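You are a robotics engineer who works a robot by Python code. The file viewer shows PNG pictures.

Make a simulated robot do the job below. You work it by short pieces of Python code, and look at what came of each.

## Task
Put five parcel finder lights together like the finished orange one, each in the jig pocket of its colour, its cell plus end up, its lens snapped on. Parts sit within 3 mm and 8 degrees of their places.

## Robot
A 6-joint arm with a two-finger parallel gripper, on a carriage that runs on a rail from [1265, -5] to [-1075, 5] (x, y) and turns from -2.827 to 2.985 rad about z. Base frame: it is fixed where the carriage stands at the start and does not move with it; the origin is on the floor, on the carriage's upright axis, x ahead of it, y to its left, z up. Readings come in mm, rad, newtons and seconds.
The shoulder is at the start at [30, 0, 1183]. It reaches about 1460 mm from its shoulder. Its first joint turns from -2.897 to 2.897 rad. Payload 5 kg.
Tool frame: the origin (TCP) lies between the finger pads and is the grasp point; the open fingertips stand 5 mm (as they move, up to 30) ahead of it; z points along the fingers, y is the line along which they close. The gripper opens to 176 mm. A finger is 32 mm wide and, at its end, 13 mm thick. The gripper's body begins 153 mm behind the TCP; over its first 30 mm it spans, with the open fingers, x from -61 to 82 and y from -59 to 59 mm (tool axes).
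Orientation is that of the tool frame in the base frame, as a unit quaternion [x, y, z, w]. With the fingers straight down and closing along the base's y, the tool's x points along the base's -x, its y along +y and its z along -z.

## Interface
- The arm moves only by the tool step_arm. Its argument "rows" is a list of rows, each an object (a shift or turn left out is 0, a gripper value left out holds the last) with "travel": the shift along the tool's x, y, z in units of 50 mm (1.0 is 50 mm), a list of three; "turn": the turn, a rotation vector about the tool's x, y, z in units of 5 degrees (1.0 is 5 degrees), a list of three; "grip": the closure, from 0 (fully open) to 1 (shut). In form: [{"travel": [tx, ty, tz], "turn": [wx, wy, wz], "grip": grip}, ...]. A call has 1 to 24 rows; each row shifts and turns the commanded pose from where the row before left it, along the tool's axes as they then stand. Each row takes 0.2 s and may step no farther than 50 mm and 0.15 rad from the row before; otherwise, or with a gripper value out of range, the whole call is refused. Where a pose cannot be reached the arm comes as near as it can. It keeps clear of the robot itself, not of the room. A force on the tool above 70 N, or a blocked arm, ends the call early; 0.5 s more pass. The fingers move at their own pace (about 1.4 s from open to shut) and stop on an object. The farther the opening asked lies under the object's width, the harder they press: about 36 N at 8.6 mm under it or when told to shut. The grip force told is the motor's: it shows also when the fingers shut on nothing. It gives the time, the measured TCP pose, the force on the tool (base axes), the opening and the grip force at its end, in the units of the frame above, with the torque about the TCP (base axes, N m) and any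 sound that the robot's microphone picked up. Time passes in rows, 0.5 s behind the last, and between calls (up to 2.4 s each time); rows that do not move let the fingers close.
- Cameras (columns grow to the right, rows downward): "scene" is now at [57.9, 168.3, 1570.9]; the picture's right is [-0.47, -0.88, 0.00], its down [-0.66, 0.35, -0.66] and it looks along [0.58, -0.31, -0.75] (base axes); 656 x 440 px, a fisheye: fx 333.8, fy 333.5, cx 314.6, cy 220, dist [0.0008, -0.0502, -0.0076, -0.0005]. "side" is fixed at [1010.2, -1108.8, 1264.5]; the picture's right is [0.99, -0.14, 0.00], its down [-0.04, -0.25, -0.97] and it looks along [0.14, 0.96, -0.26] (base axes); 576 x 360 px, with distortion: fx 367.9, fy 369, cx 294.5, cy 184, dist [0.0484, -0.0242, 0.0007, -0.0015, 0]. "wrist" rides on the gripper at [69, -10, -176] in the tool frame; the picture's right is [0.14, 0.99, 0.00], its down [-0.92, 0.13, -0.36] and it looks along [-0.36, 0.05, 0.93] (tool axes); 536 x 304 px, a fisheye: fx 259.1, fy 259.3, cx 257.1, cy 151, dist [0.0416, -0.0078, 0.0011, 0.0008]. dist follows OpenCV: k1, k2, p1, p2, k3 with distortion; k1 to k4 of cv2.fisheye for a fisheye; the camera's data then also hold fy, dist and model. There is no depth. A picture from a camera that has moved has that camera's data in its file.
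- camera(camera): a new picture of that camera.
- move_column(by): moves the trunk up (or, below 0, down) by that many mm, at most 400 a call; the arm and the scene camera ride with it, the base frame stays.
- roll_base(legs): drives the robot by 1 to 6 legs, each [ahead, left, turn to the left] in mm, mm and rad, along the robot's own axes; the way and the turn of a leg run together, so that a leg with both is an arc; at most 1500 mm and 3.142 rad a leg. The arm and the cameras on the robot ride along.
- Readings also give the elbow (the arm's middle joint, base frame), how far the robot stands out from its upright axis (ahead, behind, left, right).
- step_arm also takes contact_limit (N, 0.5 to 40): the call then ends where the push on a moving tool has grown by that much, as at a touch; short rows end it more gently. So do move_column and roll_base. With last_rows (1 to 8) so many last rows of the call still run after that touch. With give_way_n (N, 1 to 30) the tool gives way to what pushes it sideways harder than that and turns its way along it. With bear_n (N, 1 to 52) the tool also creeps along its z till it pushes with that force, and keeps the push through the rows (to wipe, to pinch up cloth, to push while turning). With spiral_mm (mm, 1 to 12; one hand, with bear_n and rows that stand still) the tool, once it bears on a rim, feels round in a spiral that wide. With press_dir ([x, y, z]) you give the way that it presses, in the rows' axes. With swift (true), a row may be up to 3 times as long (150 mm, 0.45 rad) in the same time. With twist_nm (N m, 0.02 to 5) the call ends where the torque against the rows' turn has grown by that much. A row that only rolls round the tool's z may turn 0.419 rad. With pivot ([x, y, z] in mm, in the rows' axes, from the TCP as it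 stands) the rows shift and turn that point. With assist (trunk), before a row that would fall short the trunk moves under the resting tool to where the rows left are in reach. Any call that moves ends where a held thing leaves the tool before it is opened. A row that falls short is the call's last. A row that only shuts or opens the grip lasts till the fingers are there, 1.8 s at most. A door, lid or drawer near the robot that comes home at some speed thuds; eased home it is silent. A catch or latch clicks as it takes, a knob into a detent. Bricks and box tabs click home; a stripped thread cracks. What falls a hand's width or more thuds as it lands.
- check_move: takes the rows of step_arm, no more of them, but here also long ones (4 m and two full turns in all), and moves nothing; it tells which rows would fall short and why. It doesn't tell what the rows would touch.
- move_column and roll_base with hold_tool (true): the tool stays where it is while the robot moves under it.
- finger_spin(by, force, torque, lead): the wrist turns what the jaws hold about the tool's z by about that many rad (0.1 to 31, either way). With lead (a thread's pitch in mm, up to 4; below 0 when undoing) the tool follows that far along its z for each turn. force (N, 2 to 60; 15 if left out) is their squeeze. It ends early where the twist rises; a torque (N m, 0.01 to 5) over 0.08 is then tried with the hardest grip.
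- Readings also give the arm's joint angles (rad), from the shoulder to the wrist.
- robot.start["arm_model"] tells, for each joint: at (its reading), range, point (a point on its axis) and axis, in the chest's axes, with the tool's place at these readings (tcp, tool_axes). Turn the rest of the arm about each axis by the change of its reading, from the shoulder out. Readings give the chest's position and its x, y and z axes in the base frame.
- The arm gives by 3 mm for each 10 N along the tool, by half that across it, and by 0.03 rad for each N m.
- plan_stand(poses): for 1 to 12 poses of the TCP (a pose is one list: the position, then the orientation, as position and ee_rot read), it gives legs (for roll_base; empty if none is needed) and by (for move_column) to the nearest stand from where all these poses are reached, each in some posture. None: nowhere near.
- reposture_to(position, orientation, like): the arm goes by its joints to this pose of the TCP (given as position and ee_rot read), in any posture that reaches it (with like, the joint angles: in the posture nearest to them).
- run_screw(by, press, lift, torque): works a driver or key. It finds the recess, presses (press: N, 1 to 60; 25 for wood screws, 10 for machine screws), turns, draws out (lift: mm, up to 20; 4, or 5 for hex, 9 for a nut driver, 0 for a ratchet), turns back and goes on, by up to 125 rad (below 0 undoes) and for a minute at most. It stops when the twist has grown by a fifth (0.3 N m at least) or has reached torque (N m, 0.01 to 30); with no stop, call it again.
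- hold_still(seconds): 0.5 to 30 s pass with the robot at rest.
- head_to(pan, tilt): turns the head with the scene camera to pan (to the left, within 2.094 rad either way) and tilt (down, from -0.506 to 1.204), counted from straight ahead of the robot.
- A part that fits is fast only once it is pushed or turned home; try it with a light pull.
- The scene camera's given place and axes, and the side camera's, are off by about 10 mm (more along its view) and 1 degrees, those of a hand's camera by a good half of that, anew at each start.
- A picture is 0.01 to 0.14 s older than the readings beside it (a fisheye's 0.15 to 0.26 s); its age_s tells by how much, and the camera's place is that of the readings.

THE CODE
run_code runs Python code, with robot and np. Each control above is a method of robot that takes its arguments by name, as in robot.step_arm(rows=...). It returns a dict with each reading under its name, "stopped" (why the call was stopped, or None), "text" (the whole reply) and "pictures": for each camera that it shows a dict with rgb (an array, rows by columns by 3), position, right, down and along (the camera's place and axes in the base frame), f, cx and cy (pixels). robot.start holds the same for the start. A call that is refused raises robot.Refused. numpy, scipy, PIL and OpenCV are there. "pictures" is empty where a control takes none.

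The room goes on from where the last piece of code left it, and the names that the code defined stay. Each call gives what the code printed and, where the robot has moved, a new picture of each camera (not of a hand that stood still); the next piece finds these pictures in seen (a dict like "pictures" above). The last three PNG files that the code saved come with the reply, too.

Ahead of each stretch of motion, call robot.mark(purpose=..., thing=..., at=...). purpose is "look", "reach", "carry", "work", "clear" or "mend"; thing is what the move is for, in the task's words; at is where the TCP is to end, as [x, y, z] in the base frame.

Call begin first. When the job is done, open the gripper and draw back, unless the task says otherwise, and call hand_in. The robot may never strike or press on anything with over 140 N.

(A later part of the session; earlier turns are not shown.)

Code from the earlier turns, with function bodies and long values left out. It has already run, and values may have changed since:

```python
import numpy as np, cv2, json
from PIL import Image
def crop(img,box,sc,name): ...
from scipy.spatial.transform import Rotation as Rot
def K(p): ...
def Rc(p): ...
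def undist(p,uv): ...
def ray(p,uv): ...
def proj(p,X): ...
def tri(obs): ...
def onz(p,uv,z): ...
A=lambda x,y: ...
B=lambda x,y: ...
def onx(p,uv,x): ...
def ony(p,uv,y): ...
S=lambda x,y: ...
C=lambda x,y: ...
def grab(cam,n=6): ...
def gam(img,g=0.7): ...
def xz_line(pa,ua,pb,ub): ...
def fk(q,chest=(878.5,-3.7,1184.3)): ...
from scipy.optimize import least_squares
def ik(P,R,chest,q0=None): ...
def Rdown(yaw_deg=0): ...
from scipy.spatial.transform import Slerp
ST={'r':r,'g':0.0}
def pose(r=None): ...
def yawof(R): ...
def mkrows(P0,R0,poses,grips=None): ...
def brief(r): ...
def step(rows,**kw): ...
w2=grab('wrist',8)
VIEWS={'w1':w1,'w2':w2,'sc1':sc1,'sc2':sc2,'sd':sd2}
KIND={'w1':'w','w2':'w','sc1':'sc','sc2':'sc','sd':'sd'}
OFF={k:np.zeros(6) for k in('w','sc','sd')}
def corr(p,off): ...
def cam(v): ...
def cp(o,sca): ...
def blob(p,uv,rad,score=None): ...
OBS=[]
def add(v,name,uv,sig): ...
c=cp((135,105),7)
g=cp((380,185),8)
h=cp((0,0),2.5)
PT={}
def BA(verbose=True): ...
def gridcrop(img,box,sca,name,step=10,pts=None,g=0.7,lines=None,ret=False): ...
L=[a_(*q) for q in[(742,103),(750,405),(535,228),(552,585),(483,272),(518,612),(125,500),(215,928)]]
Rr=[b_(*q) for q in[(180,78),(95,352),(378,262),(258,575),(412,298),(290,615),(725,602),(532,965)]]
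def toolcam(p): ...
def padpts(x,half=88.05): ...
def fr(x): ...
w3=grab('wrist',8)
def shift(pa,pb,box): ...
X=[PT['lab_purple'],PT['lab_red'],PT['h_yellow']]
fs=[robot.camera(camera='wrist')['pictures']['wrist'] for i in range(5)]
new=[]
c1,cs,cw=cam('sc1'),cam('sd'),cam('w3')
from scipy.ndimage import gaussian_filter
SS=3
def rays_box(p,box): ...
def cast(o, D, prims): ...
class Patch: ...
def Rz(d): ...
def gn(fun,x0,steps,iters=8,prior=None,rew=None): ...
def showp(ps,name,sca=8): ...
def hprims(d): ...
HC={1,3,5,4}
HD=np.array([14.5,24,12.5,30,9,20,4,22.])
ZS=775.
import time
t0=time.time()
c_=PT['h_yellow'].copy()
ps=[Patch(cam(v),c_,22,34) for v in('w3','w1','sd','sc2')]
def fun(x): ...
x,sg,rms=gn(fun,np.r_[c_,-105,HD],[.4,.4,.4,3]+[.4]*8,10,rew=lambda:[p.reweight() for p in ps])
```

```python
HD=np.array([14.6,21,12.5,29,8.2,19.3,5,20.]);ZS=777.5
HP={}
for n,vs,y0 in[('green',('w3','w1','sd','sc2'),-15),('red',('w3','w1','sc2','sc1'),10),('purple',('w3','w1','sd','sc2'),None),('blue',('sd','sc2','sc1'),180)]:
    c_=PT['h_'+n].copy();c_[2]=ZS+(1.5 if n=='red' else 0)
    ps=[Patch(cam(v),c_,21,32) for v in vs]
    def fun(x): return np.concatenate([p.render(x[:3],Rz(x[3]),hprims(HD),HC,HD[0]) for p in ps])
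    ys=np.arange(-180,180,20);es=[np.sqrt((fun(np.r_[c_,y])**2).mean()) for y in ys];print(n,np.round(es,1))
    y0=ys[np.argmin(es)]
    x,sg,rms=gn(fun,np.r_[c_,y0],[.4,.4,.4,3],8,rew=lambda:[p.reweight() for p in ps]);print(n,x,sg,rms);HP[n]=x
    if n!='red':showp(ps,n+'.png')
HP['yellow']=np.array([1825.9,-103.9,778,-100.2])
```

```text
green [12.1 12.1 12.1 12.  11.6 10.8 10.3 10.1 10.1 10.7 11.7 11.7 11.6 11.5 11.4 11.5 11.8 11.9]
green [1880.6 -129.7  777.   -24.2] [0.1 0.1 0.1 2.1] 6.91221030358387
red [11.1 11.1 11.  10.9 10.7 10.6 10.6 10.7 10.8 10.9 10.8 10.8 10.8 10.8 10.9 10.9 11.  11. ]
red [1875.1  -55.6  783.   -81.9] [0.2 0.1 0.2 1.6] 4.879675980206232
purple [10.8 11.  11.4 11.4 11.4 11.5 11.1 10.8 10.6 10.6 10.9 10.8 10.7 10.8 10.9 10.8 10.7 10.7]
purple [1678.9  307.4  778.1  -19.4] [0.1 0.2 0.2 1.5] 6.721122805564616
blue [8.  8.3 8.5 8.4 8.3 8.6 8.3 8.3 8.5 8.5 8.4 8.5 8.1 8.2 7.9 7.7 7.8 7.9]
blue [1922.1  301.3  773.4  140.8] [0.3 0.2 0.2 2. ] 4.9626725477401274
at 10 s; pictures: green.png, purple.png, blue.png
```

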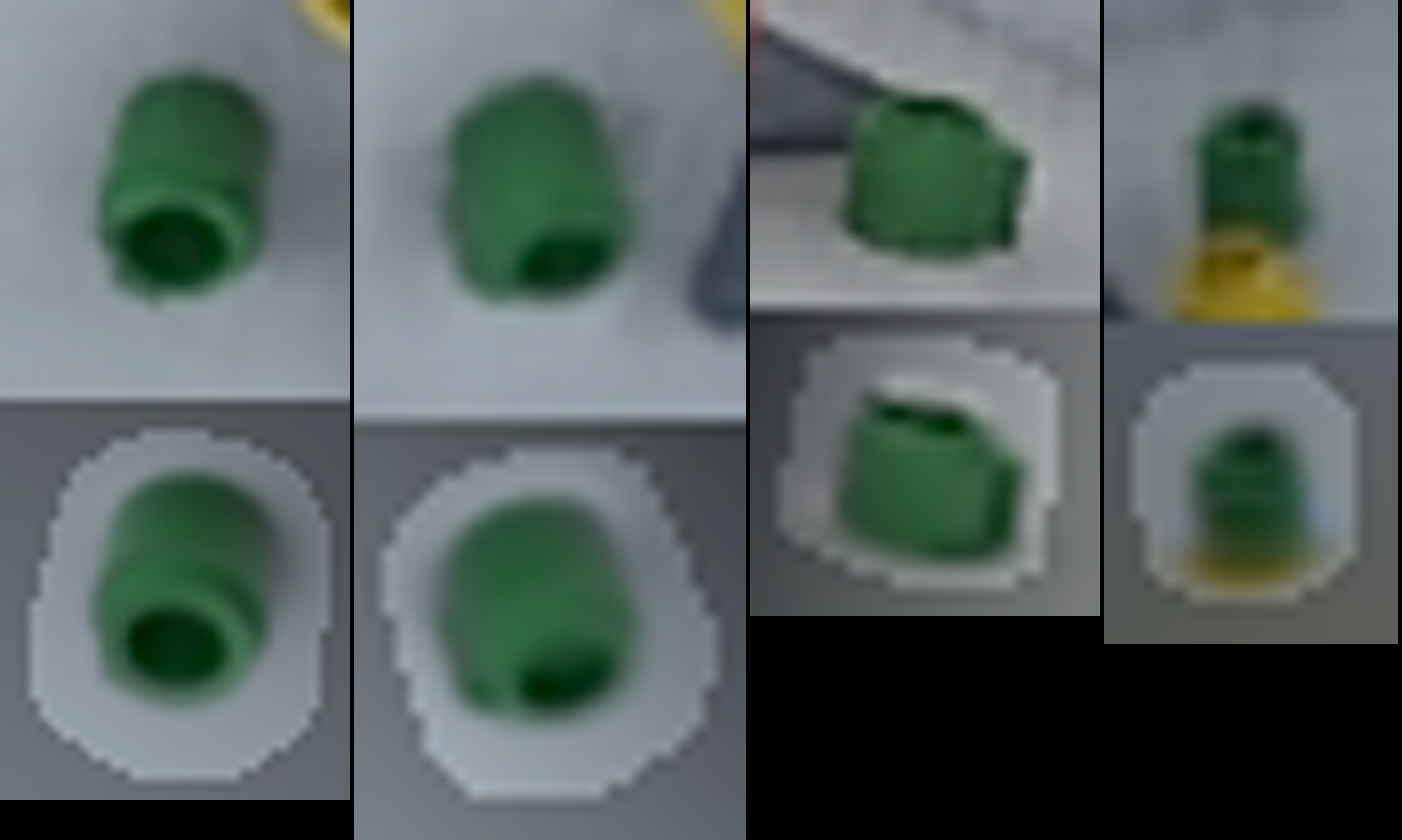

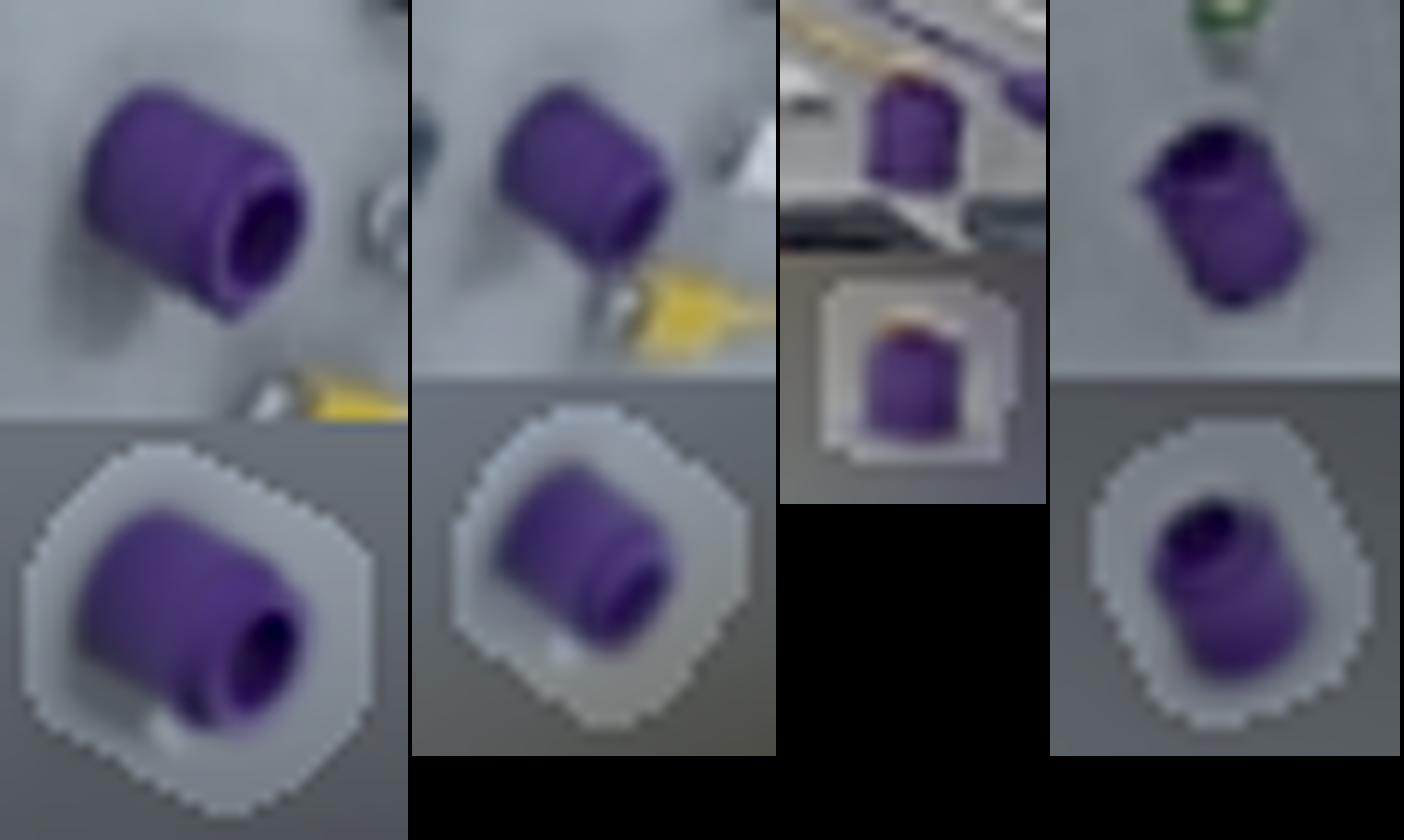

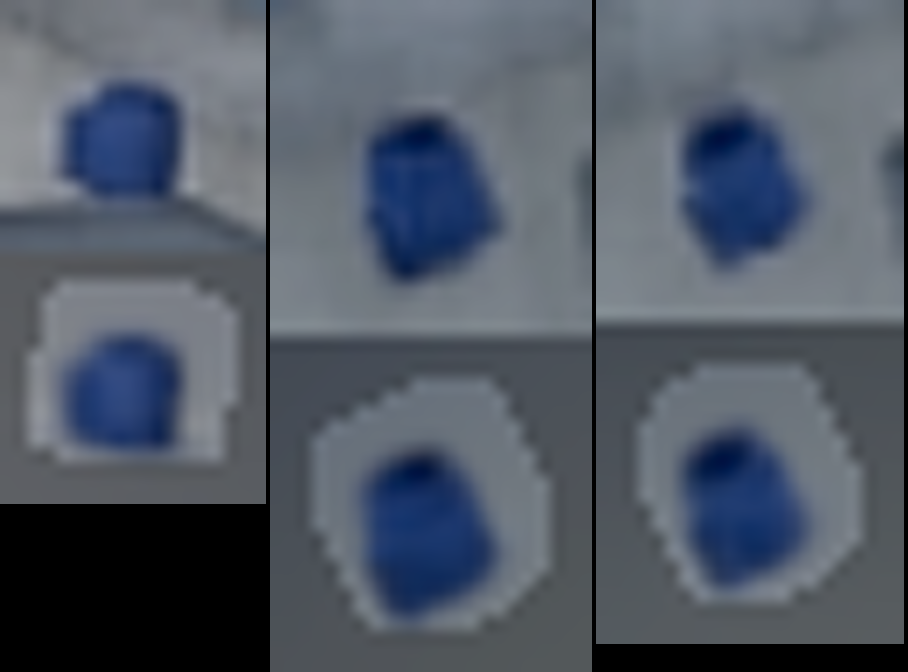

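```python
LOG=[]
def ease(n):
    u=np.arange(1,n+1)/n;return .25*u+.75*(3*u**2-2*u**3)
def bez(ctrl,n=200):
    from math import comb
    t=np.linspace(0,1,n)[:,None];k=len(ctrl)-1
    return sum(comb(k,i)*t**i*(1-t)**(k-i)*np.array(c_,float) for i,c_ in enumerate(ctrl))
def fillet(pts,rad=25):
    pts=[np.array(p,float) for p in pts];out=[pts[0][None]]
    for i in range(1,len(pts)-1):
        a_,b_,c_=pts[i-1:i+2];la,lc=np.linalg.norm(a_-b_),np.linalg.norm(c_-b_);r_=rad[i-1] if np.ndim(rad) else rad
        ra=min(r_,la*(1 if i==1 else .5));rc=min(r_,lc*(1 if i==len(pts)-2 else .5))
        out.append(bez([b_+(a_-b_)/max(la,1e-6)*ra,b_,b_+(c_-b_)/max(lc,1e-6)*rc],30))
    out.append(pts[-1][None]);return np.vstack(out)
def plan(P0,R0,via,R1,rad=25,vmax=38,rot=(0,1),dyaw=None,nmin=3):
    path=fillet([P0]+list(via),rad);sl_=np.r_[0,np.cumsum(np.linalg.norm(np.diff(path,axis=0),axis=1))];Lt=max(sl_[-1],1e-6)
    y0,y1=yawof(R0),yawof(R1)
    if dyaw is None: dyaw=(y1-y0+180)%360-180
    T0,T1=Rz(-y0)@R0,Rz(-y1)@R1;slp=Slerp([0,1],Rot.from_matrix([T0,T1]))
    f=np.linspace(0,1,400);Pf=np.c_[[np.interp(f*Lt,sl_,path[:,i]) for i in range(3)]].T
    w=np.clip((f-rot[0])/(rot[1]-rot[0]),0,1);w=.4*w+.6*(3*w**2-2*w**3)
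    ang=np.hypot(np.radians(dyaw),np.linalg.norm(Rot.from_matrix(T0.T@T1).as_rotvec()))
    cost=np.r_[0,np.cumsum(np.hypot(np.diff(f)*Lt/vmax,np.diff(w)*ang/.14))]+1e-9*np.arange(400)
    # trapezoid-like speed: short ramps at both ends
    tot=cost[-1];n=max(nmin,int(np.ceil(tot+2.0)))
    v=np.minimum(1,np.minimum(np.arange(n)+.6,n-np.arange(n)-.55)/2.0);u=np.cumsum(v)/v.sum()
    while (v/v.sum()*tot).max()>1.03:
        n+=1;v=np.minimum(1,np.minimum(np.arange(n)+.6,n-np.arange(n)-.55)/2.0);u=np.cumsum(v)/v.sum()
    fs=np.interp(u*tot,cost,f);out=[]
    for ff in fs:
        ww=float(np.clip(np.interp(ff,f,w),0,1));out.append((np.array([np.interp(ff*Lt,sl_,path[:,i]) for i in range(3)]),Rz(y0+dyaw*ww)@slp(ww).as_matrix()))
    return out
def run(P0,R0,poses,grips=None,settle=2,**kw):
    rows=mkrows(P0,R0,poses,grips)+[{}]*0+[{'travel':[0,0,0]} for _ in range(settle)]
    while rows:
        ch,rows=rows[:24],rows[24:]
        r=step(ch,**kw)
        if r['stopped']:break
    P,R=pose();print('  err vs aim',P-poses[-1][0],np.degrees(Rot.from_matrix(R@poses[-1][1].T).as_rotvec()).round(2).tolist());LOG.append((poses[-1],(P,R)));return r
def snap(name,n=6):
    p=grab('wrist',n);p['tcp']=pose();p['gw']=ST['r']['grip_width'];VIEWS[name]=p;KIND[name]='w';return p
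P0,R0=pose();T=np.array([1880.6,-129.7,868])
robot.mark(purpose="reach",thing="green housing",at=[1880.6,-129.7,815])
ps_=plan(P0,R0,[[1870,-128,915],T],Rdown(-22),rad=60)
n=len(ps_);print(n)
run(P0,R0,ps_,[min(0.72,0.72*(i+1)/(n*.7)) for i in range(n)],settle=3)
w=snap('g_hover');gridcrop(w['rgb'],(0,0,536,304),2.5,'a.png')
```

```text
9
t 12.8 P [1876.4 -131.7  867.6] yaw -22.15 lean(0.20,-0.16) F [-1.0, 1.1, 0.1] M [0.02, -0.01, 0.02] w 48.8 gf 0.0 stop: None
    ['mean force: [0.11, -0.5, -0.35]']
  err vs aim [-4.2 -2.  -0.4] [-0.16, -0.2, -0.15]
at 13 s; pictures: scene, wrist, side, a.png
```

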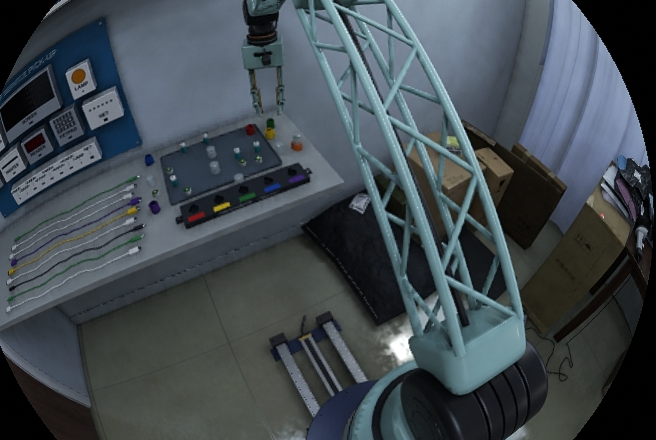

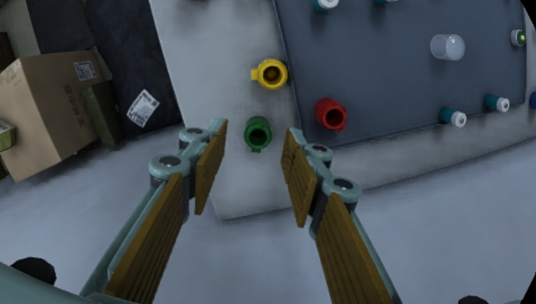

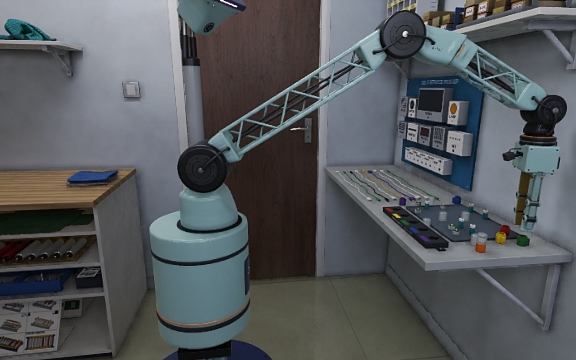

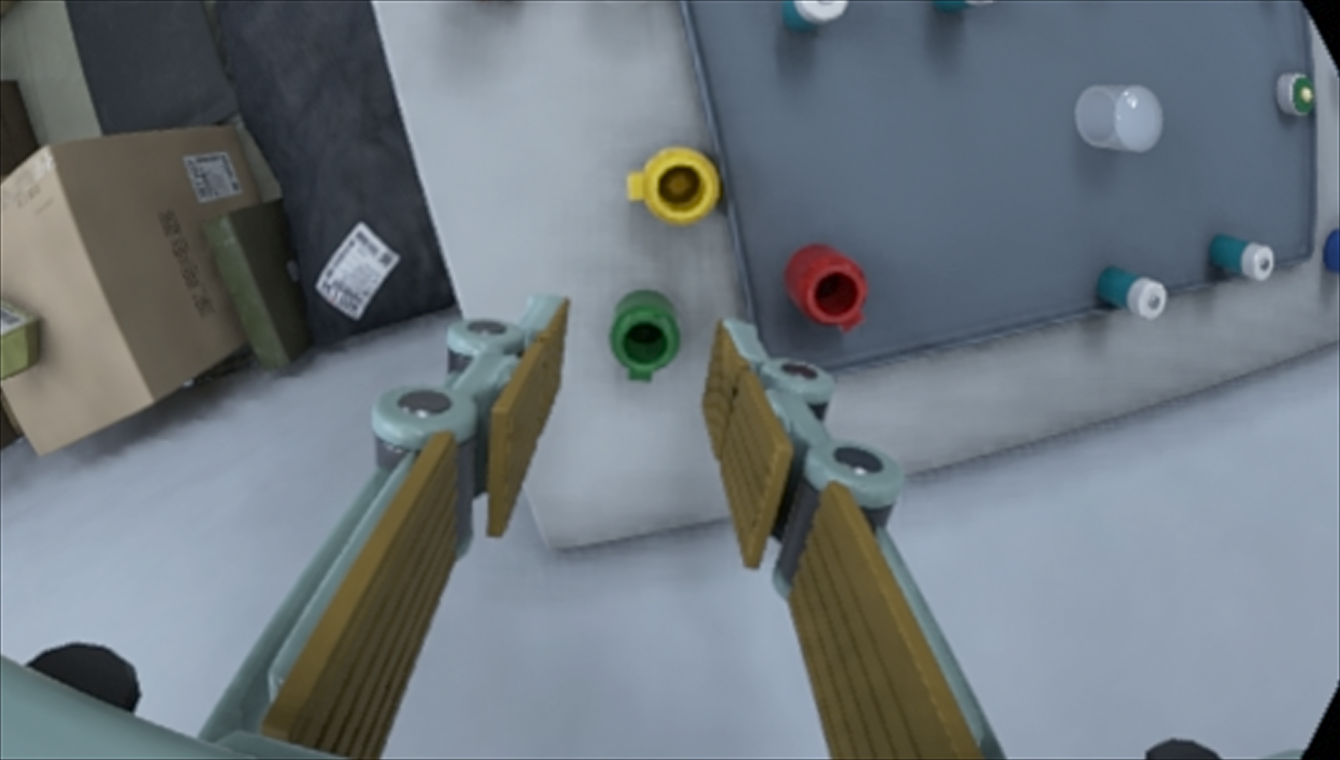

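```python
print(ST['r']['text']);print(w['position'],toolcam(w)['position'])
gridcrop(w['rgb'],(190,50,360,220),7,'a.png')
sd3=grab('side',6);sc3=grab('scene',6)
gridcrop(sd3['rgb'],(490,160,560,255),10,'b.png')
gridcrop(sc3['rgb'],(235,60,305,150),10,'c.png')
```

```text
time: 12.8
position: [1876.4, -131.7, 867.6]
ee_rot: [0.192, 0.981, -0.001, 0.002]
wrist_force: [-1.0, 1.1, 0.1]
mean force: [0.11, -0.5, -0.35]
moment: [0.02, -0.01, 0.02]
grip_width: 48.8
grip_force: 0.0
joint angles: [0.126, 0.923, 0.0, 1.166, -0.002, 1.047, 0.255]
elbow: [1450.2, -72.9, 1393.1]
joints allow a turn about the tool's z of: [2.618, -3.142]
trunk travel left (down, up): [-5.0, 345.0]
robot x, y, heading: [876.7, -4.4, -0.004]
stands out: [1062.0, 2183.0, 348.0, 247.0]
chest position: [877.9, -5.1, 1039.6]
chest axes: [[1.0, -0.005, 0.0], [0.005, 1.0, 0.0], [0.0, 0.0, 1.0]]
head pan, tilt: [-0.492, 0.845]
[1809.2 -115.5 1043.2] [  67.6  -10.5 -175.9]
at 13 s; pictures: a.png, b.png, c.png
```

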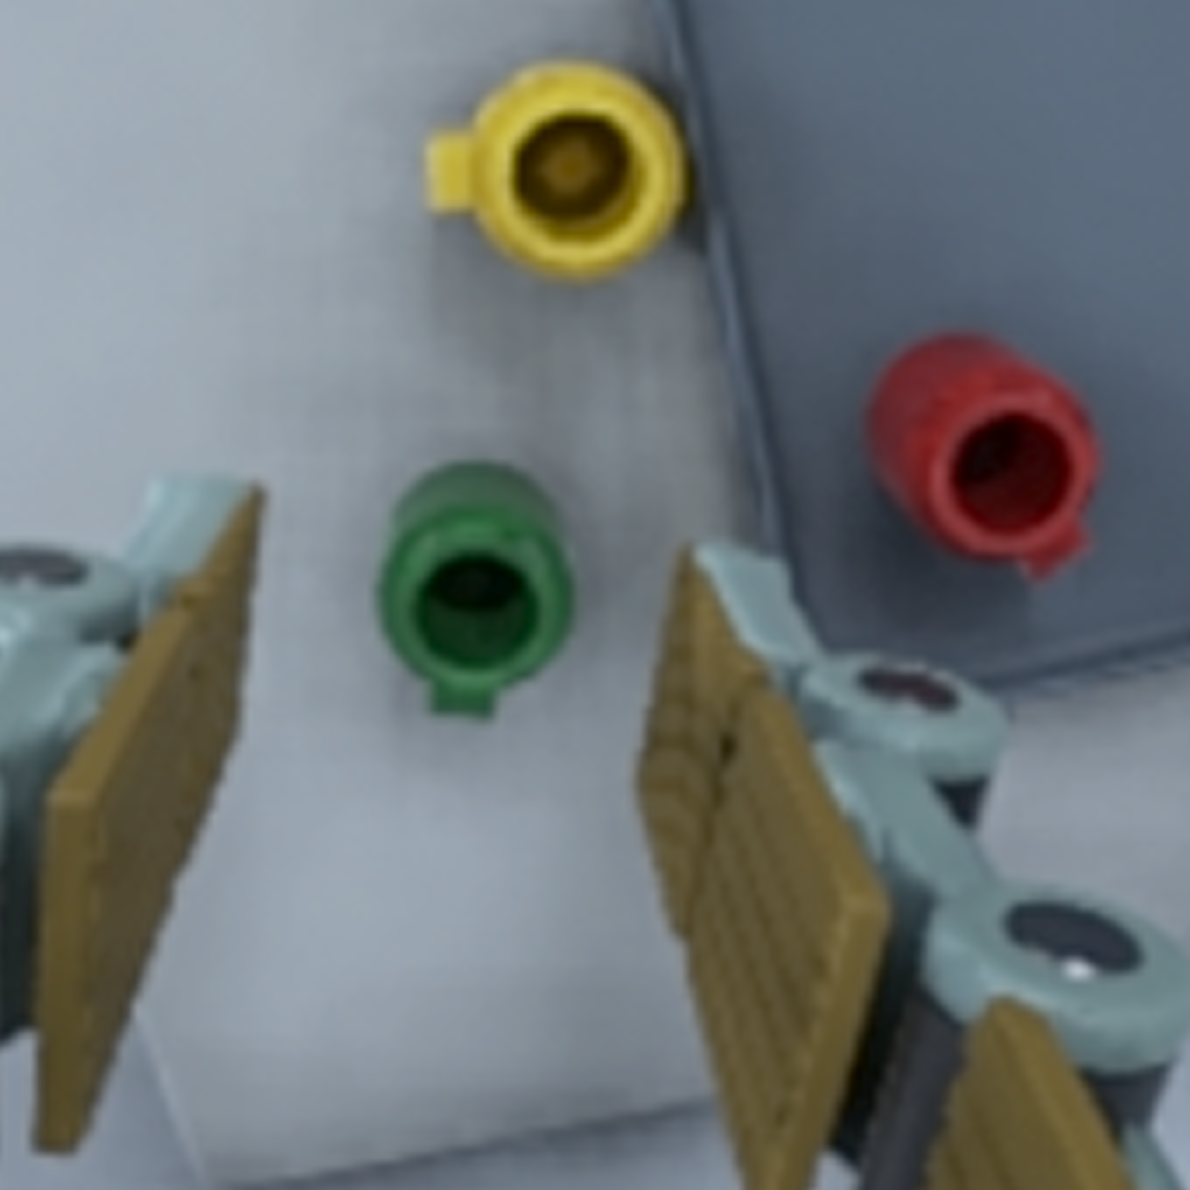

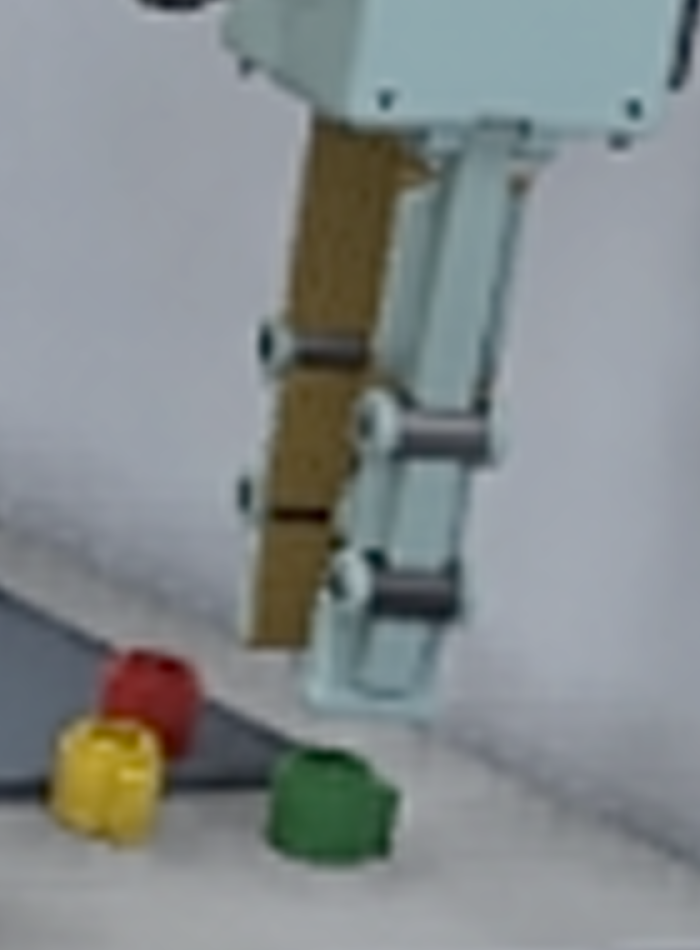

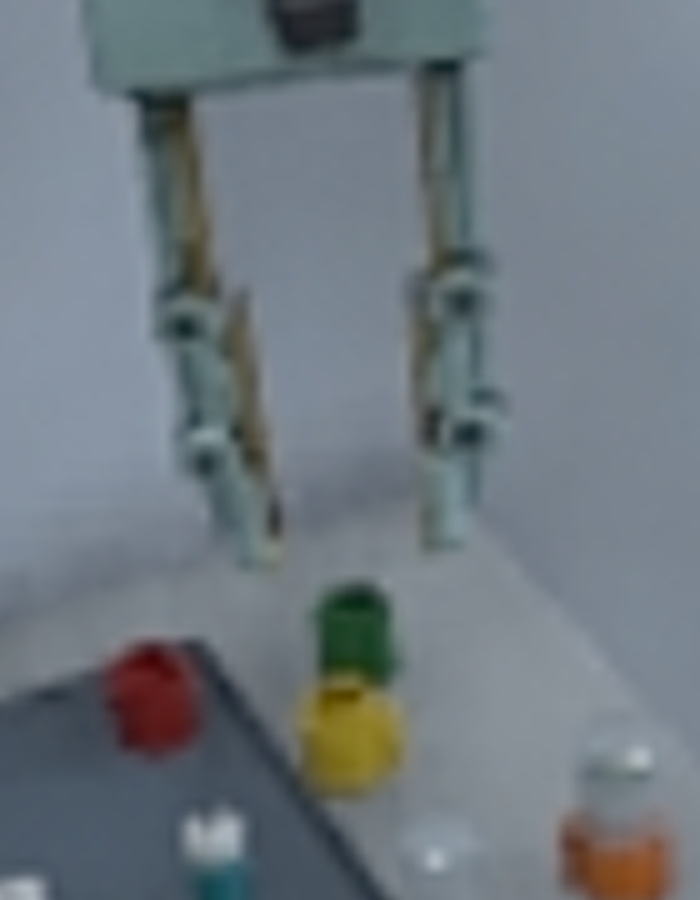

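```python
def render(s_,P,Rp,prims,curved,rsh):
    o=Rp.T@(s_.o-P);D=s_.d@(Rp.T@s_.R).T;T,ID=cast(o,D,prims)
    tg=-o[2]/D[:,2];bg=ID==0;X=o+np.where(bg,tg,T)[:,None]*D;rr=np.hypot(X[:,0],X[:,1])+1e-9;cx,sx=X[:,0]/rr,X[:,1]/rr
    sh=np.exp(-np.maximum(rr-rsh,0)/7)
    Bs=[bg,bg*X[:,0]/20,bg*X[:,1]/20,bg*sh,bg*sh*cx,bg*sh*sx,~bg];nb=len(Bs)
    for i in range(1,max(ID.max(),1)+1):
        m=ID==i
        if not m.any(): continue
        Bs.append(m)
        if i in curved: Bs+=[m*cx,m*sx,m*(X[:,2]-X[m,2].mean())/10]
    Bs=np.stack(Bs,-1).astype(np.float32).reshape(*s_.shape,-1);h_,w_=s_.img.shape[:2]
    Bs=cv2.resize(Bs,(w_,h_),interpolation=cv2.INTER_AREA) if Bs.shape[2]<=4 else Bs.reshape(h_,SS,w_,SS,-1).mean((1,3))
    Bs=gaussian_filter(Bs,(s_.sig,s_.sig,0),mode='nearest')
    A_=Bs[s_.m].astype(float);Y=s_.img[s_.m];Aw=A_*s_.w[:,None];G=Aw.T@A_+.02*np.eye(A_.shape[1]);b=Aw.T@Y
    hue=getattr(s_,'hue',None)
    if hue is None: co=np.linalg.solve(G,b)
    else:
        c1=np.linalg.solve(G+np.diag(np.r_[np.zeros(nb),np.ones(len(G)-nb)*.3]),b@hue);co=np.outer(c1,hue);bp=b-np.outer(b@hue,hue);co[:nb]+=np.linalg.solve(G[:nb,:nb],bp[:nb])
    s_.pred=Bs@co;s_.res=A_@co-Y
    return (s_.res*np.sqrt(s_.w)[:,None]).ravel()
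Patch.render=render
def sethue(p):
    Y=p.img[p.m];sat=(Y.max(1)-Y.min(1));c_=Y[sat>=np.percentile(sat,80)].mean(0);p.hue=c_/np.linalg.norm(c_);return p
def fmask(p):
    im=p['f32'];R_,G_,B_=im[...,0],im[...,1],im[...,2];return None
HD=np.array([14.6,22,12.5,29,8.2,20.3,4.7,21.])
cg=cam('g_hover')
st={'yellow':[1825.9,-103.9,778,-100],'green':[1880.6,-129.7,778,-24],'red':[1875,-55.6,780,15]}
for n,(u,v) in dict(yellow=(577,173),green=(476,610),red=(1012,472)).items():
    q=onz(cg,cp((190,50),7)(u,v),st[n][2]+29);print(n,q);st[n][:2]=q[:2]
ps={n:[sethue(Patch(cg,st[n][:3],22,32)),sethue(Patch(cam('w3'),HP[n][:3]*[1,1,0]+[0,0,st[n][2]],22,32))] for n in st}
def fun(x):
    out=[]
    for i,n in enumerate(st):
        y=x[8+5*i:13+5*i]
        out.append(ps[n][0].render(np.r_[y[:2],st[n][2]],Rz(y[2]),hprims(x[:8]),HC,x[0]))
        out.append(ps[n][1].render(np.r_[y[3:5],st[n][2]],Rz(y[2]),hprims(x[:8]),HC,x[0]))
    return np.concatenate(out)
x0=np.r_[HD,np.concatenate([np.r_[st[n][:2],st[n][3],HP[n][:2]] for n in st])]
t0=time.time();x,sg,rms=gn(fun,x0,[.3]*8+[.3,.3,2,.3,.3]*3,7,rew=lambda:[p.reweight() for n in st for p in ps[n]])
print(x[:8].round(2).tolist(),sg[:8].round(2).tolist(),rms,time.time()-t0);print(x[8:].reshape(3,5));showp([p for n in st for p in ps[n]][:4],'a.png');showp(ps['red'],'b.png');xh=x
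```

```text
yellow [1826.9 -105.4  807. ]
green [1881.7 -131.5  807. ]
red [1878.   -55.9  809. ]
[13.84, 23.96, 11.11, 29.49, 8.59, 18.96, 4.68, 21.09] [0.03, 0.13, 0.06, 0.11, 0.03, 0.06, 0.05, 0.16] 6.482663408722902 37.3317551612854
[[1827.4 -105.4 -101.9 1825.3 -103.7]
 [1881.9 -131.5  -20.2 1878.9 -129.6]
 [1878.1  -56.    25.3 1876.2  -55.1]]
at 13 s; pictures: a.png, b.png
```

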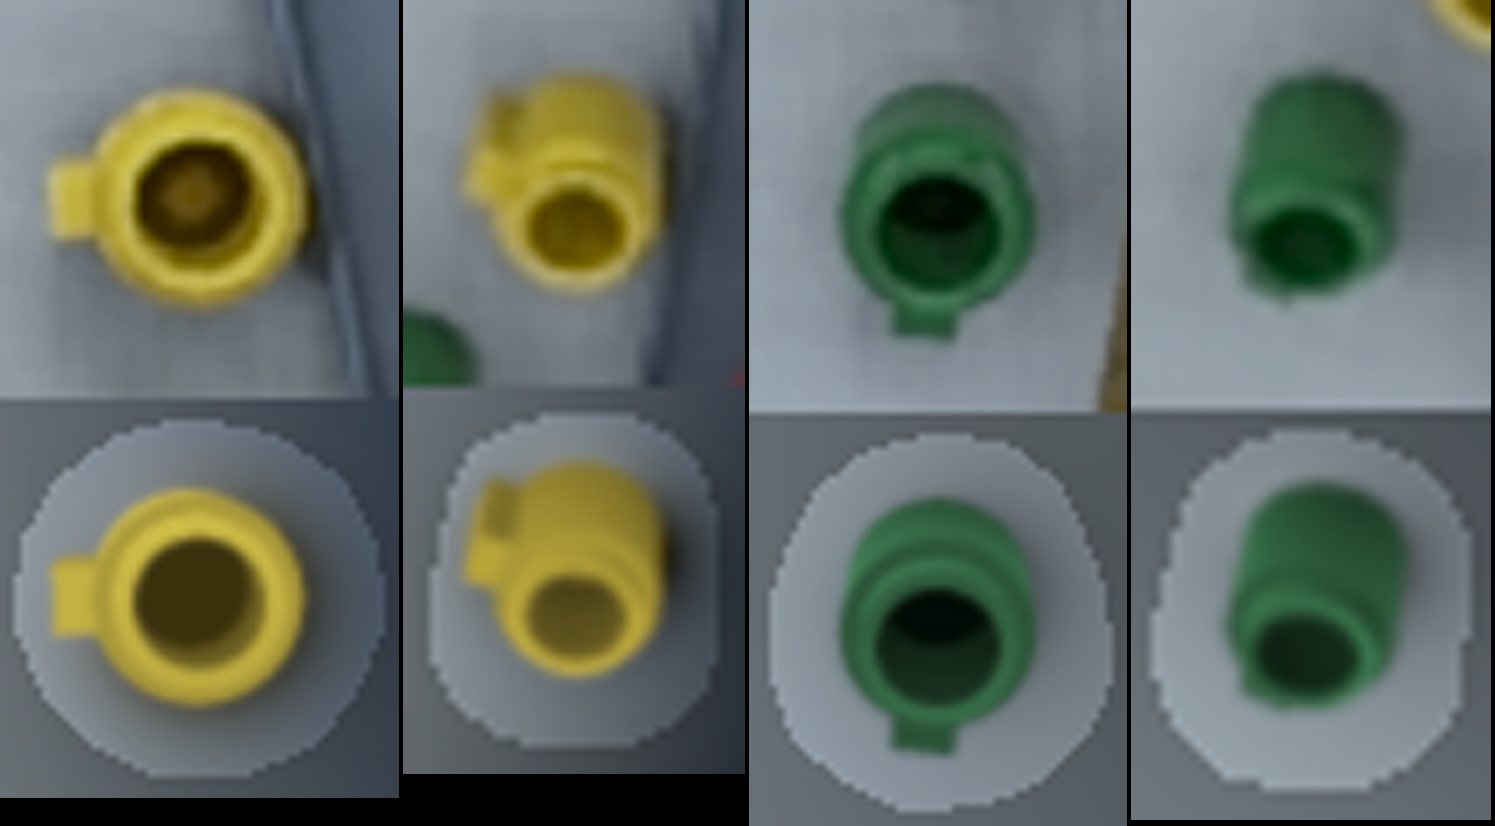

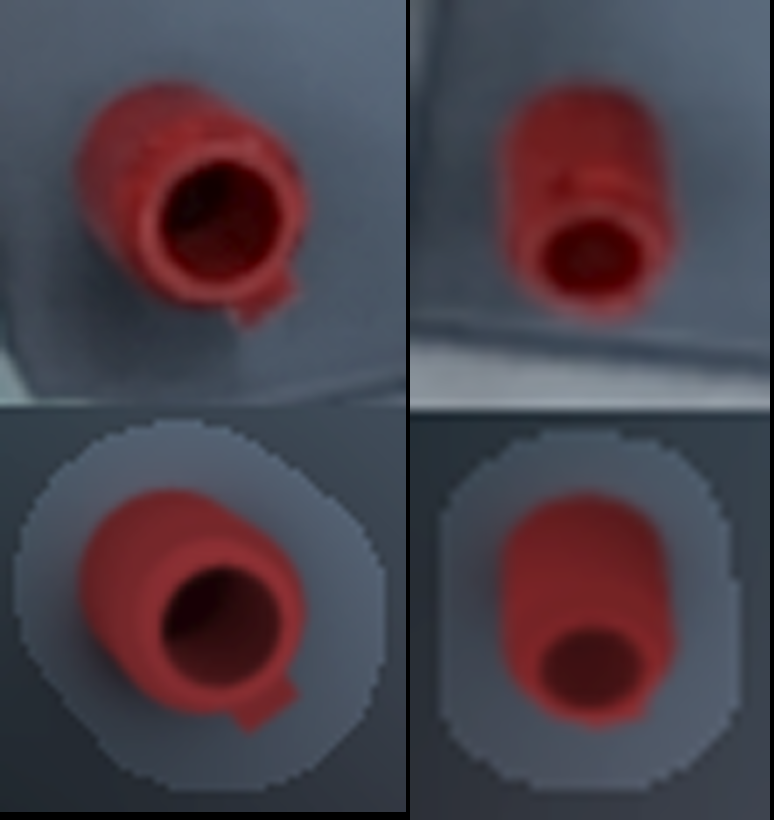

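```python
HD=np.array([13.9,24,11.2,29.6,8.6,19.0,4.7,21.2])
OBS[:]=[o for o in OBS if not(o[0]=='w3' and o[1] in('h_yellow','h_green','h_red'))]
for i,n in enumerate(st):
    y=xh[8+5*i:13+5*i]
    add('g_hover','h_'+n,proj(cg,np.r_[y[:2],st[n][2]+29.5])[0],.2);add('w3','h_'+n,proj(ps[n][1].p,np.r_[y[3:5],st[n][2]+29.5])[0],.25)
    HP[n]=np.r_[y[:2],st[n][2],y[2]]
gridcrop(w['rgb'],(420,20,536,140),9,'a.png',pts=proj(cg,[PT[n] for n in('cell3','cell4','led4','lens4')]))
for n,q in dict(cell3=(1155,300),cell4=(1263,262),led4=(1307,95),lens4=(1137,119)).items(): add('g_hover',n,h(*q),.6)
NP=np.array([69.2,-9.8,-175.7]);NR=Rc(dict(right=[0.1385,0.9904,0.0004],down=[-0.9229,0.1291,-0.3628],along=[-0.3593,0.0498,0.9318]))
def nomcam(p):
    q=dict(p);q['position']=NP;q['right'],q['down'],q['along']=NR.T;return q
def toolof(p):   # tool pose from the reported (uncorrected) camera pose
    R=Rc(p)@NR.T;return np.array(p['position'])-R@NP,R
a2=cp((190,50),7)
FO=[('open',88.05,np.array(L+Rr)),]
tip49=np.array([a2(262,484),a2(240,722),a2(683,548),a2(636,780)])
mid49=np.array([a2(95,795),a2(73,1152),a2(858,900)])
FP=np.array([15.3,14.8,6.8,-35.5,-42.4,-86.2,24.])
def fingers(off,fp):
    c_=corr(nomcam(w3),off);out=[((proj(c_,padpts(fp[:6]))-FO[0][2])/.6).ravel()]
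    P_=padpts(fp[:6],24.4)+[0,0,fp[6]]
    out.append(((proj(c_,P_[[0,1,8,9]])-tip49)/.45).ravel());out.append(((proj(c_,P_[[6,7,14]])-mid49)/.8).ravel())
    out.append([(fp[2]-5)/1.0,(fp[2]+fp[6]-30)/1.0]);return np.concatenate(out)
DV={}
def BA(verbose=True,show=None,pvw=(.8,.002)):
    names=sorted({o[1] for o in OBS})
    for n in names:
        if n not in PT: PT[n]=tri([(cam(o[0]),o[2]) for o in OBS if o[1]==n])[0]
    ks=list(OFF);vs=sorted({o[0] for o in OBS})
    by={v:[o for o in OBS if o[0]==v] for v in vs}
    idx={v:[names.index(o[1]) for o in by[v]] for v in vs};U={v:np.array([o[2] for o in by[v]]) for v in vs};SG={v:np.array([o[3] for o in by[v]])[:,None] for v in vs}
    pri={'w':np.r_[[4]*3,[.008]*3],'sc':np.r_[7,7,12,[.02]*3],'sd':np.r_[7,7,12,[.013]*3]}
    pv={v:(np.r_[[pvw[0]]*3,[pvw[1]]*3] if KIND[v]=='w' else np.r_[[.8]*3,[.001]*3])*(2 if v=='w1' else 1) for v in vs}
    n0=6*len(ks);n1=n0+6*len(vs)
    def un(x):
        off={k:x[6*i:6*i+6]*pri[k] for i,k in enumerate(ks)}
        dv={v:x[n0+6*i:n0+6*i+6]*pv[v] for i,v in enumerate(vs)};return off,dv,x[n1:n1+7],x[n1+7:].reshape(-1,3)
    def fres(x):
        off,dv,fp,X=un(x);out=[x[:n1],fingers(off['w'],fp)]
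        for v in vs: out.append(((proj(corr(VIEWS[v],off[KIND[v]]+dv[v]),X[idx[v]])-U[v])/SG[v]).ravel())
        return np.concatenate(out)
    x0=np.r_[np.concatenate([OFF[k]/pri[k] for k in ks]),np.concatenate([DV.get(v,np.zeros(6))/pv[v] for v in vs]),FP,np.concatenate([PT[n] for n in names])]
    o=least_squares(fres,x0,loss='soft_l1',f_scale=2,x_scale='jac',max_nfev=20)
    off,dv,fp,X=un(o.x);OFF.update(off);DV.update(dv);FP[:]=fp;cov=np.linalg.inv(o.jac.T@o.jac);sg=np.sqrt(np.diag(cov))
    for i,n in enumerate(names):PT[n]=X[i]
    if verbose:
        for i,k in enumerate(ks):print(k,OFF[k][:3],np.degrees(OFF[k][3:]).round(2).tolist(),'+-',(sg[6*i:6*i+6]*pri[k])[:3],np.degrees((sg[6*i:6*i+6]*pri[k])[3:]).round(2).tolist())
        print('fingers',FP,fingers(OFF['w'],FP).std().round(2))
        for v in vs:
            rr=proj(corr(VIEWS[v],off[KIND[v]]+dv[v]),X[idx[v]])-U[v];print(v,'rms %.2f'%np.sqrt((rr**2).mean()),dv[v][:3],np.degrees(dv[v][3:]).round(2).tolist(),[(by[v][i][1],rr[i].round(1).tolist()) for i in range(len(rr)) if np.linalg.norm(rr[i])>1.2])
        sx=sg[n1+7:].reshape(-1,3)
        for i,n in enumerate(names):
            if show is None or n.startswith(show):print(n,X[i],sx[i])
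def cam(v): return corr(VIEWS[v],OFF[KIND[v]]+DV.get(v,np.zeros(6)))
BA(show=('h_','lab','cell','screw'))
for v in('w3','g_hover'):print(v,toolof(VIEWS[v])[0],VIEWS[v]['tcp'][0],np.degrees(Rot.from_matrix(toolof(VIEWS[v])[1]@VIEWS[v]['tcp'][1].T).as_rotvec()).round(2).tolist())
```

```text
w [ 2.3 -0.1 -0. ] [0.19, -0.0, -0.42] +- [0.6 0.6 0.9] [0.15, 0.18, 0.07]
sc [-9.4 -5.2 18. ] [-1.54, -1.54, -0.05] +- [4.2 4.4 4.9] [0.24, 0.25, 0.18]
sd [ 3.5 -3.5 -1.9] [-0.03, 0.12, 0.43] +- [4.3 4.8 5.4] [0.21, 0.18, 0.26]
fingers [ 15.2  15.    4.7 -36.8 -43.5 -86.9  25.6] 1.98
g_hover rms 0.19 [ 0.4 -1.   1. ] [0.05, -0.05, -0.05] []
sc1 rms 0.26 [ 0.3  0.1 -0.1] [-0.01, 0.03, 0.01] []
sc2 rms 0.33 [-0.4 -0.2  0.2] [0.01, -0.03, -0.01] [('jigA', [0.2, 1.5])]
sd rms 0.27 [ 0. -0. -0.] [-0.0, 0.0, 0.0] []
w1 rms 0.26 [ 0.3 -0.9 -1.4] [-0.19, 0.16, -0.06] []
w3 rms 0.30 [-0.7  0.8 -0.7] [-0.17, -0.01, 0.05] [('lens4', [0.5, 1.1])]
cell1 [1773.4  -41.9  814.4] [1.5 1.2 2.3]
cell2 [1773.1   22.6  814.6] [1.6 1.4 2.5]
cell3 [1911.3   91.6  814.2] [1.7 1.8 2.4]
cell4 [1906.9  171.6  812.5] [1.8 2.1 2.4]
cell5 [1754.6  230.8  813. ] [1.7 2.3 2.6]
h_blue [1927.4  295.7  806.2] [3.6 2.9 3.3]
h_green [1884.  -131.7  807. ] [1.3 0.9 2.1]
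h_purple [1685.7  305.8  806.4] [1.6 2.7 2.7]
h_red [1880.1  -56.9  811. ] [1.3 0.9 2.1]
h_yellow [1829.7 -105.2  808.2] [1.1 0.8 1.9]
lab_blue [1581.3  -15.2  796.5] [1.1 1.  2. ]
lab_green [1581.4   56.6  796.4] [1.1 1.3 2.1]
lab_purple [1580.9  -87.   796.9] [1.  0.9 1.9]
lab_red [1582.2  201.3  795.6] [1.3 1.9 2.3]
lab_yellow [1582.   129.   795.7] [1.2 1.6 2.2]
screw [1609.7 -135.1  781.3] [1.2 1.1 2.3]
w3 [1692.8 -108.   963. ] [1694.  -108.3  963.8] [-0.06, 0.05, -0.01]
g_hover [1877.7 -132.6  867.8] [1876.4 -131.7  867.6] [0.06, -0.01, 0.14]
at 13 s; pictures: a.png
```

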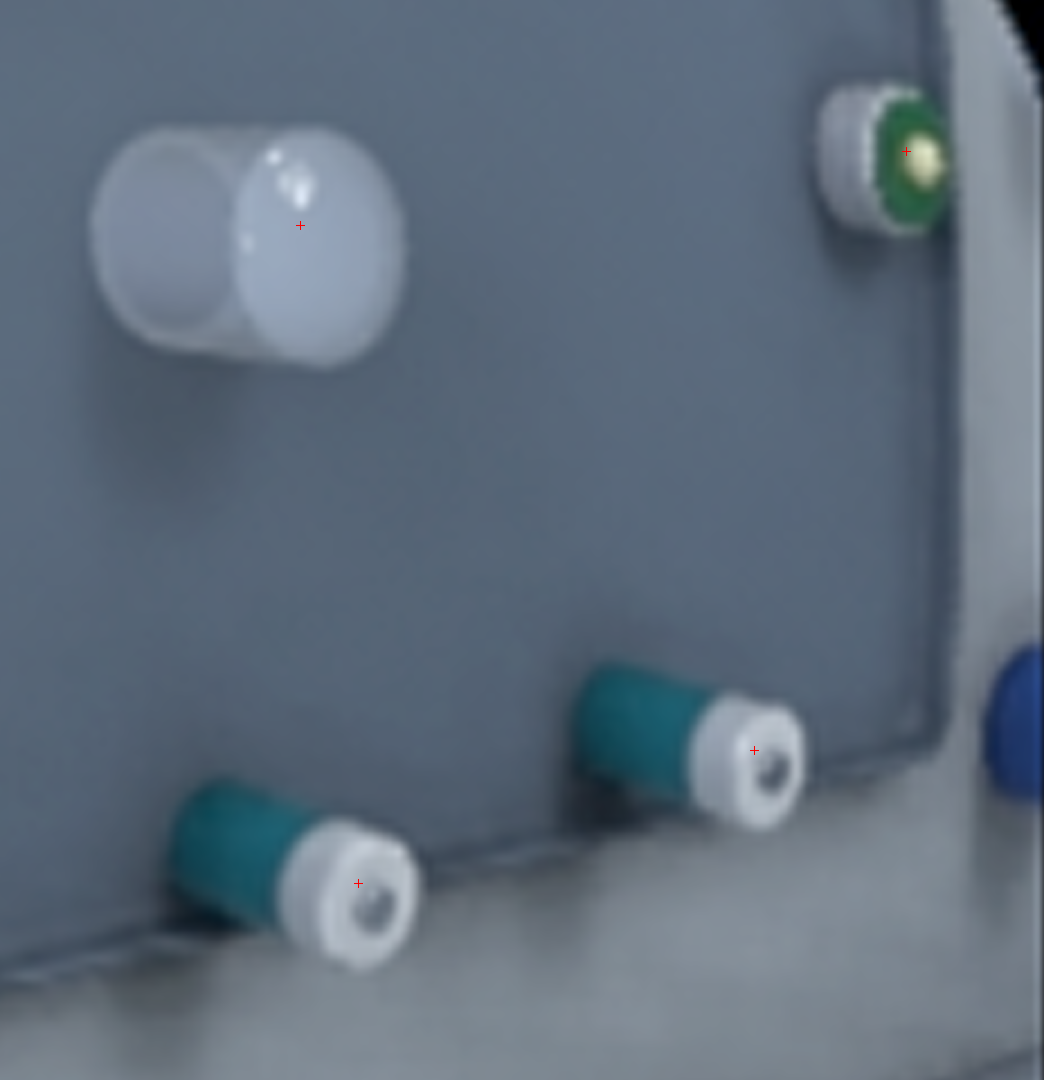

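```python
print(fingers(OFF['w'],FP).round(1))
c_=corr(nomcam(w3),OFF['w'])
for nm,uvs,hf in(('open L',L,-88.05),('open R',Rr,88.05),('49 L',tip49[:2],-24.4),('49 R',tip49[2:],24.4)):
    print(nm,[ony(c_,u,hf).round(1).tolist() for u in uvs])
cs=cam('sd');Pt,Rt=toolof(w)
tp=np.array([[sx*16,sy*yy,30.] for sx in(1,-1) for sy in(1,-1) for yy in(24.4,37.4)])
gridcrop(sd3['rgb'],(490,190,560,255),12,'b.png',pts=proj(cs,Pt+tp@Rt.T))
gridcrop(sc3['rgb'],(235,80,305,150),12,'c.png',pts=proj(cam('sc2'),Pt+tp@Rt.T))
gridcrop(w['rgb'],(190,100,330,200),9,'a.png',pts=proj(c_,tp))
```

```text
[-0.1 -0.7 -1.3 -1.9 -1.4  0.6 -0.2 -0.6  0.5 -2.1 -1.   1.   0.5  0.6 -0.4 -0.2  2.  -0.7  1.9 -0.7  0.2 -1.3  0.3 -0.6  0.6 -0.5  0.1 -0.3 -1.9  0.7 -1.8
  0.9  2.2  0.7  0.7  1.2 -1.2 -1.  -0.6 -0.1  5.6  2.7  5.4  1.1 -8.6  0.2 -0.3  0.3]
open L [[14.9, -88.0, 4.8], [-16.9, -88.0, 6.3], [15.1, -88.0, -35.7], [-15.6, -88.0, -36.7], [14.3, -88.0, -43.9], [-15.0, -88.0, -42.7], [15.2, -88.0, -87.1], [-15.2, -88.0, -86.7]]
open R [[14.2, 88.0, 6.5], [-16.5, 88.0, 6.4], [14.8, 88.0, -36.9], [-15.6, 88.0, -36.7], [14.6, 88.0, -43.2], [-15.1, 88.0, -43.5], [15.6, 88.0, -87.5], [-14.1, 88.0, -87.4]]
49 L [[18.0, -24.4, 20.5], [-13.2, -24.4, 26.5]]
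49 R [[15.8, 24.4, 26.9], [-14.6, 24.4, 28.7]]
at 13 s; pictures: b.png, c.png, a.png
```

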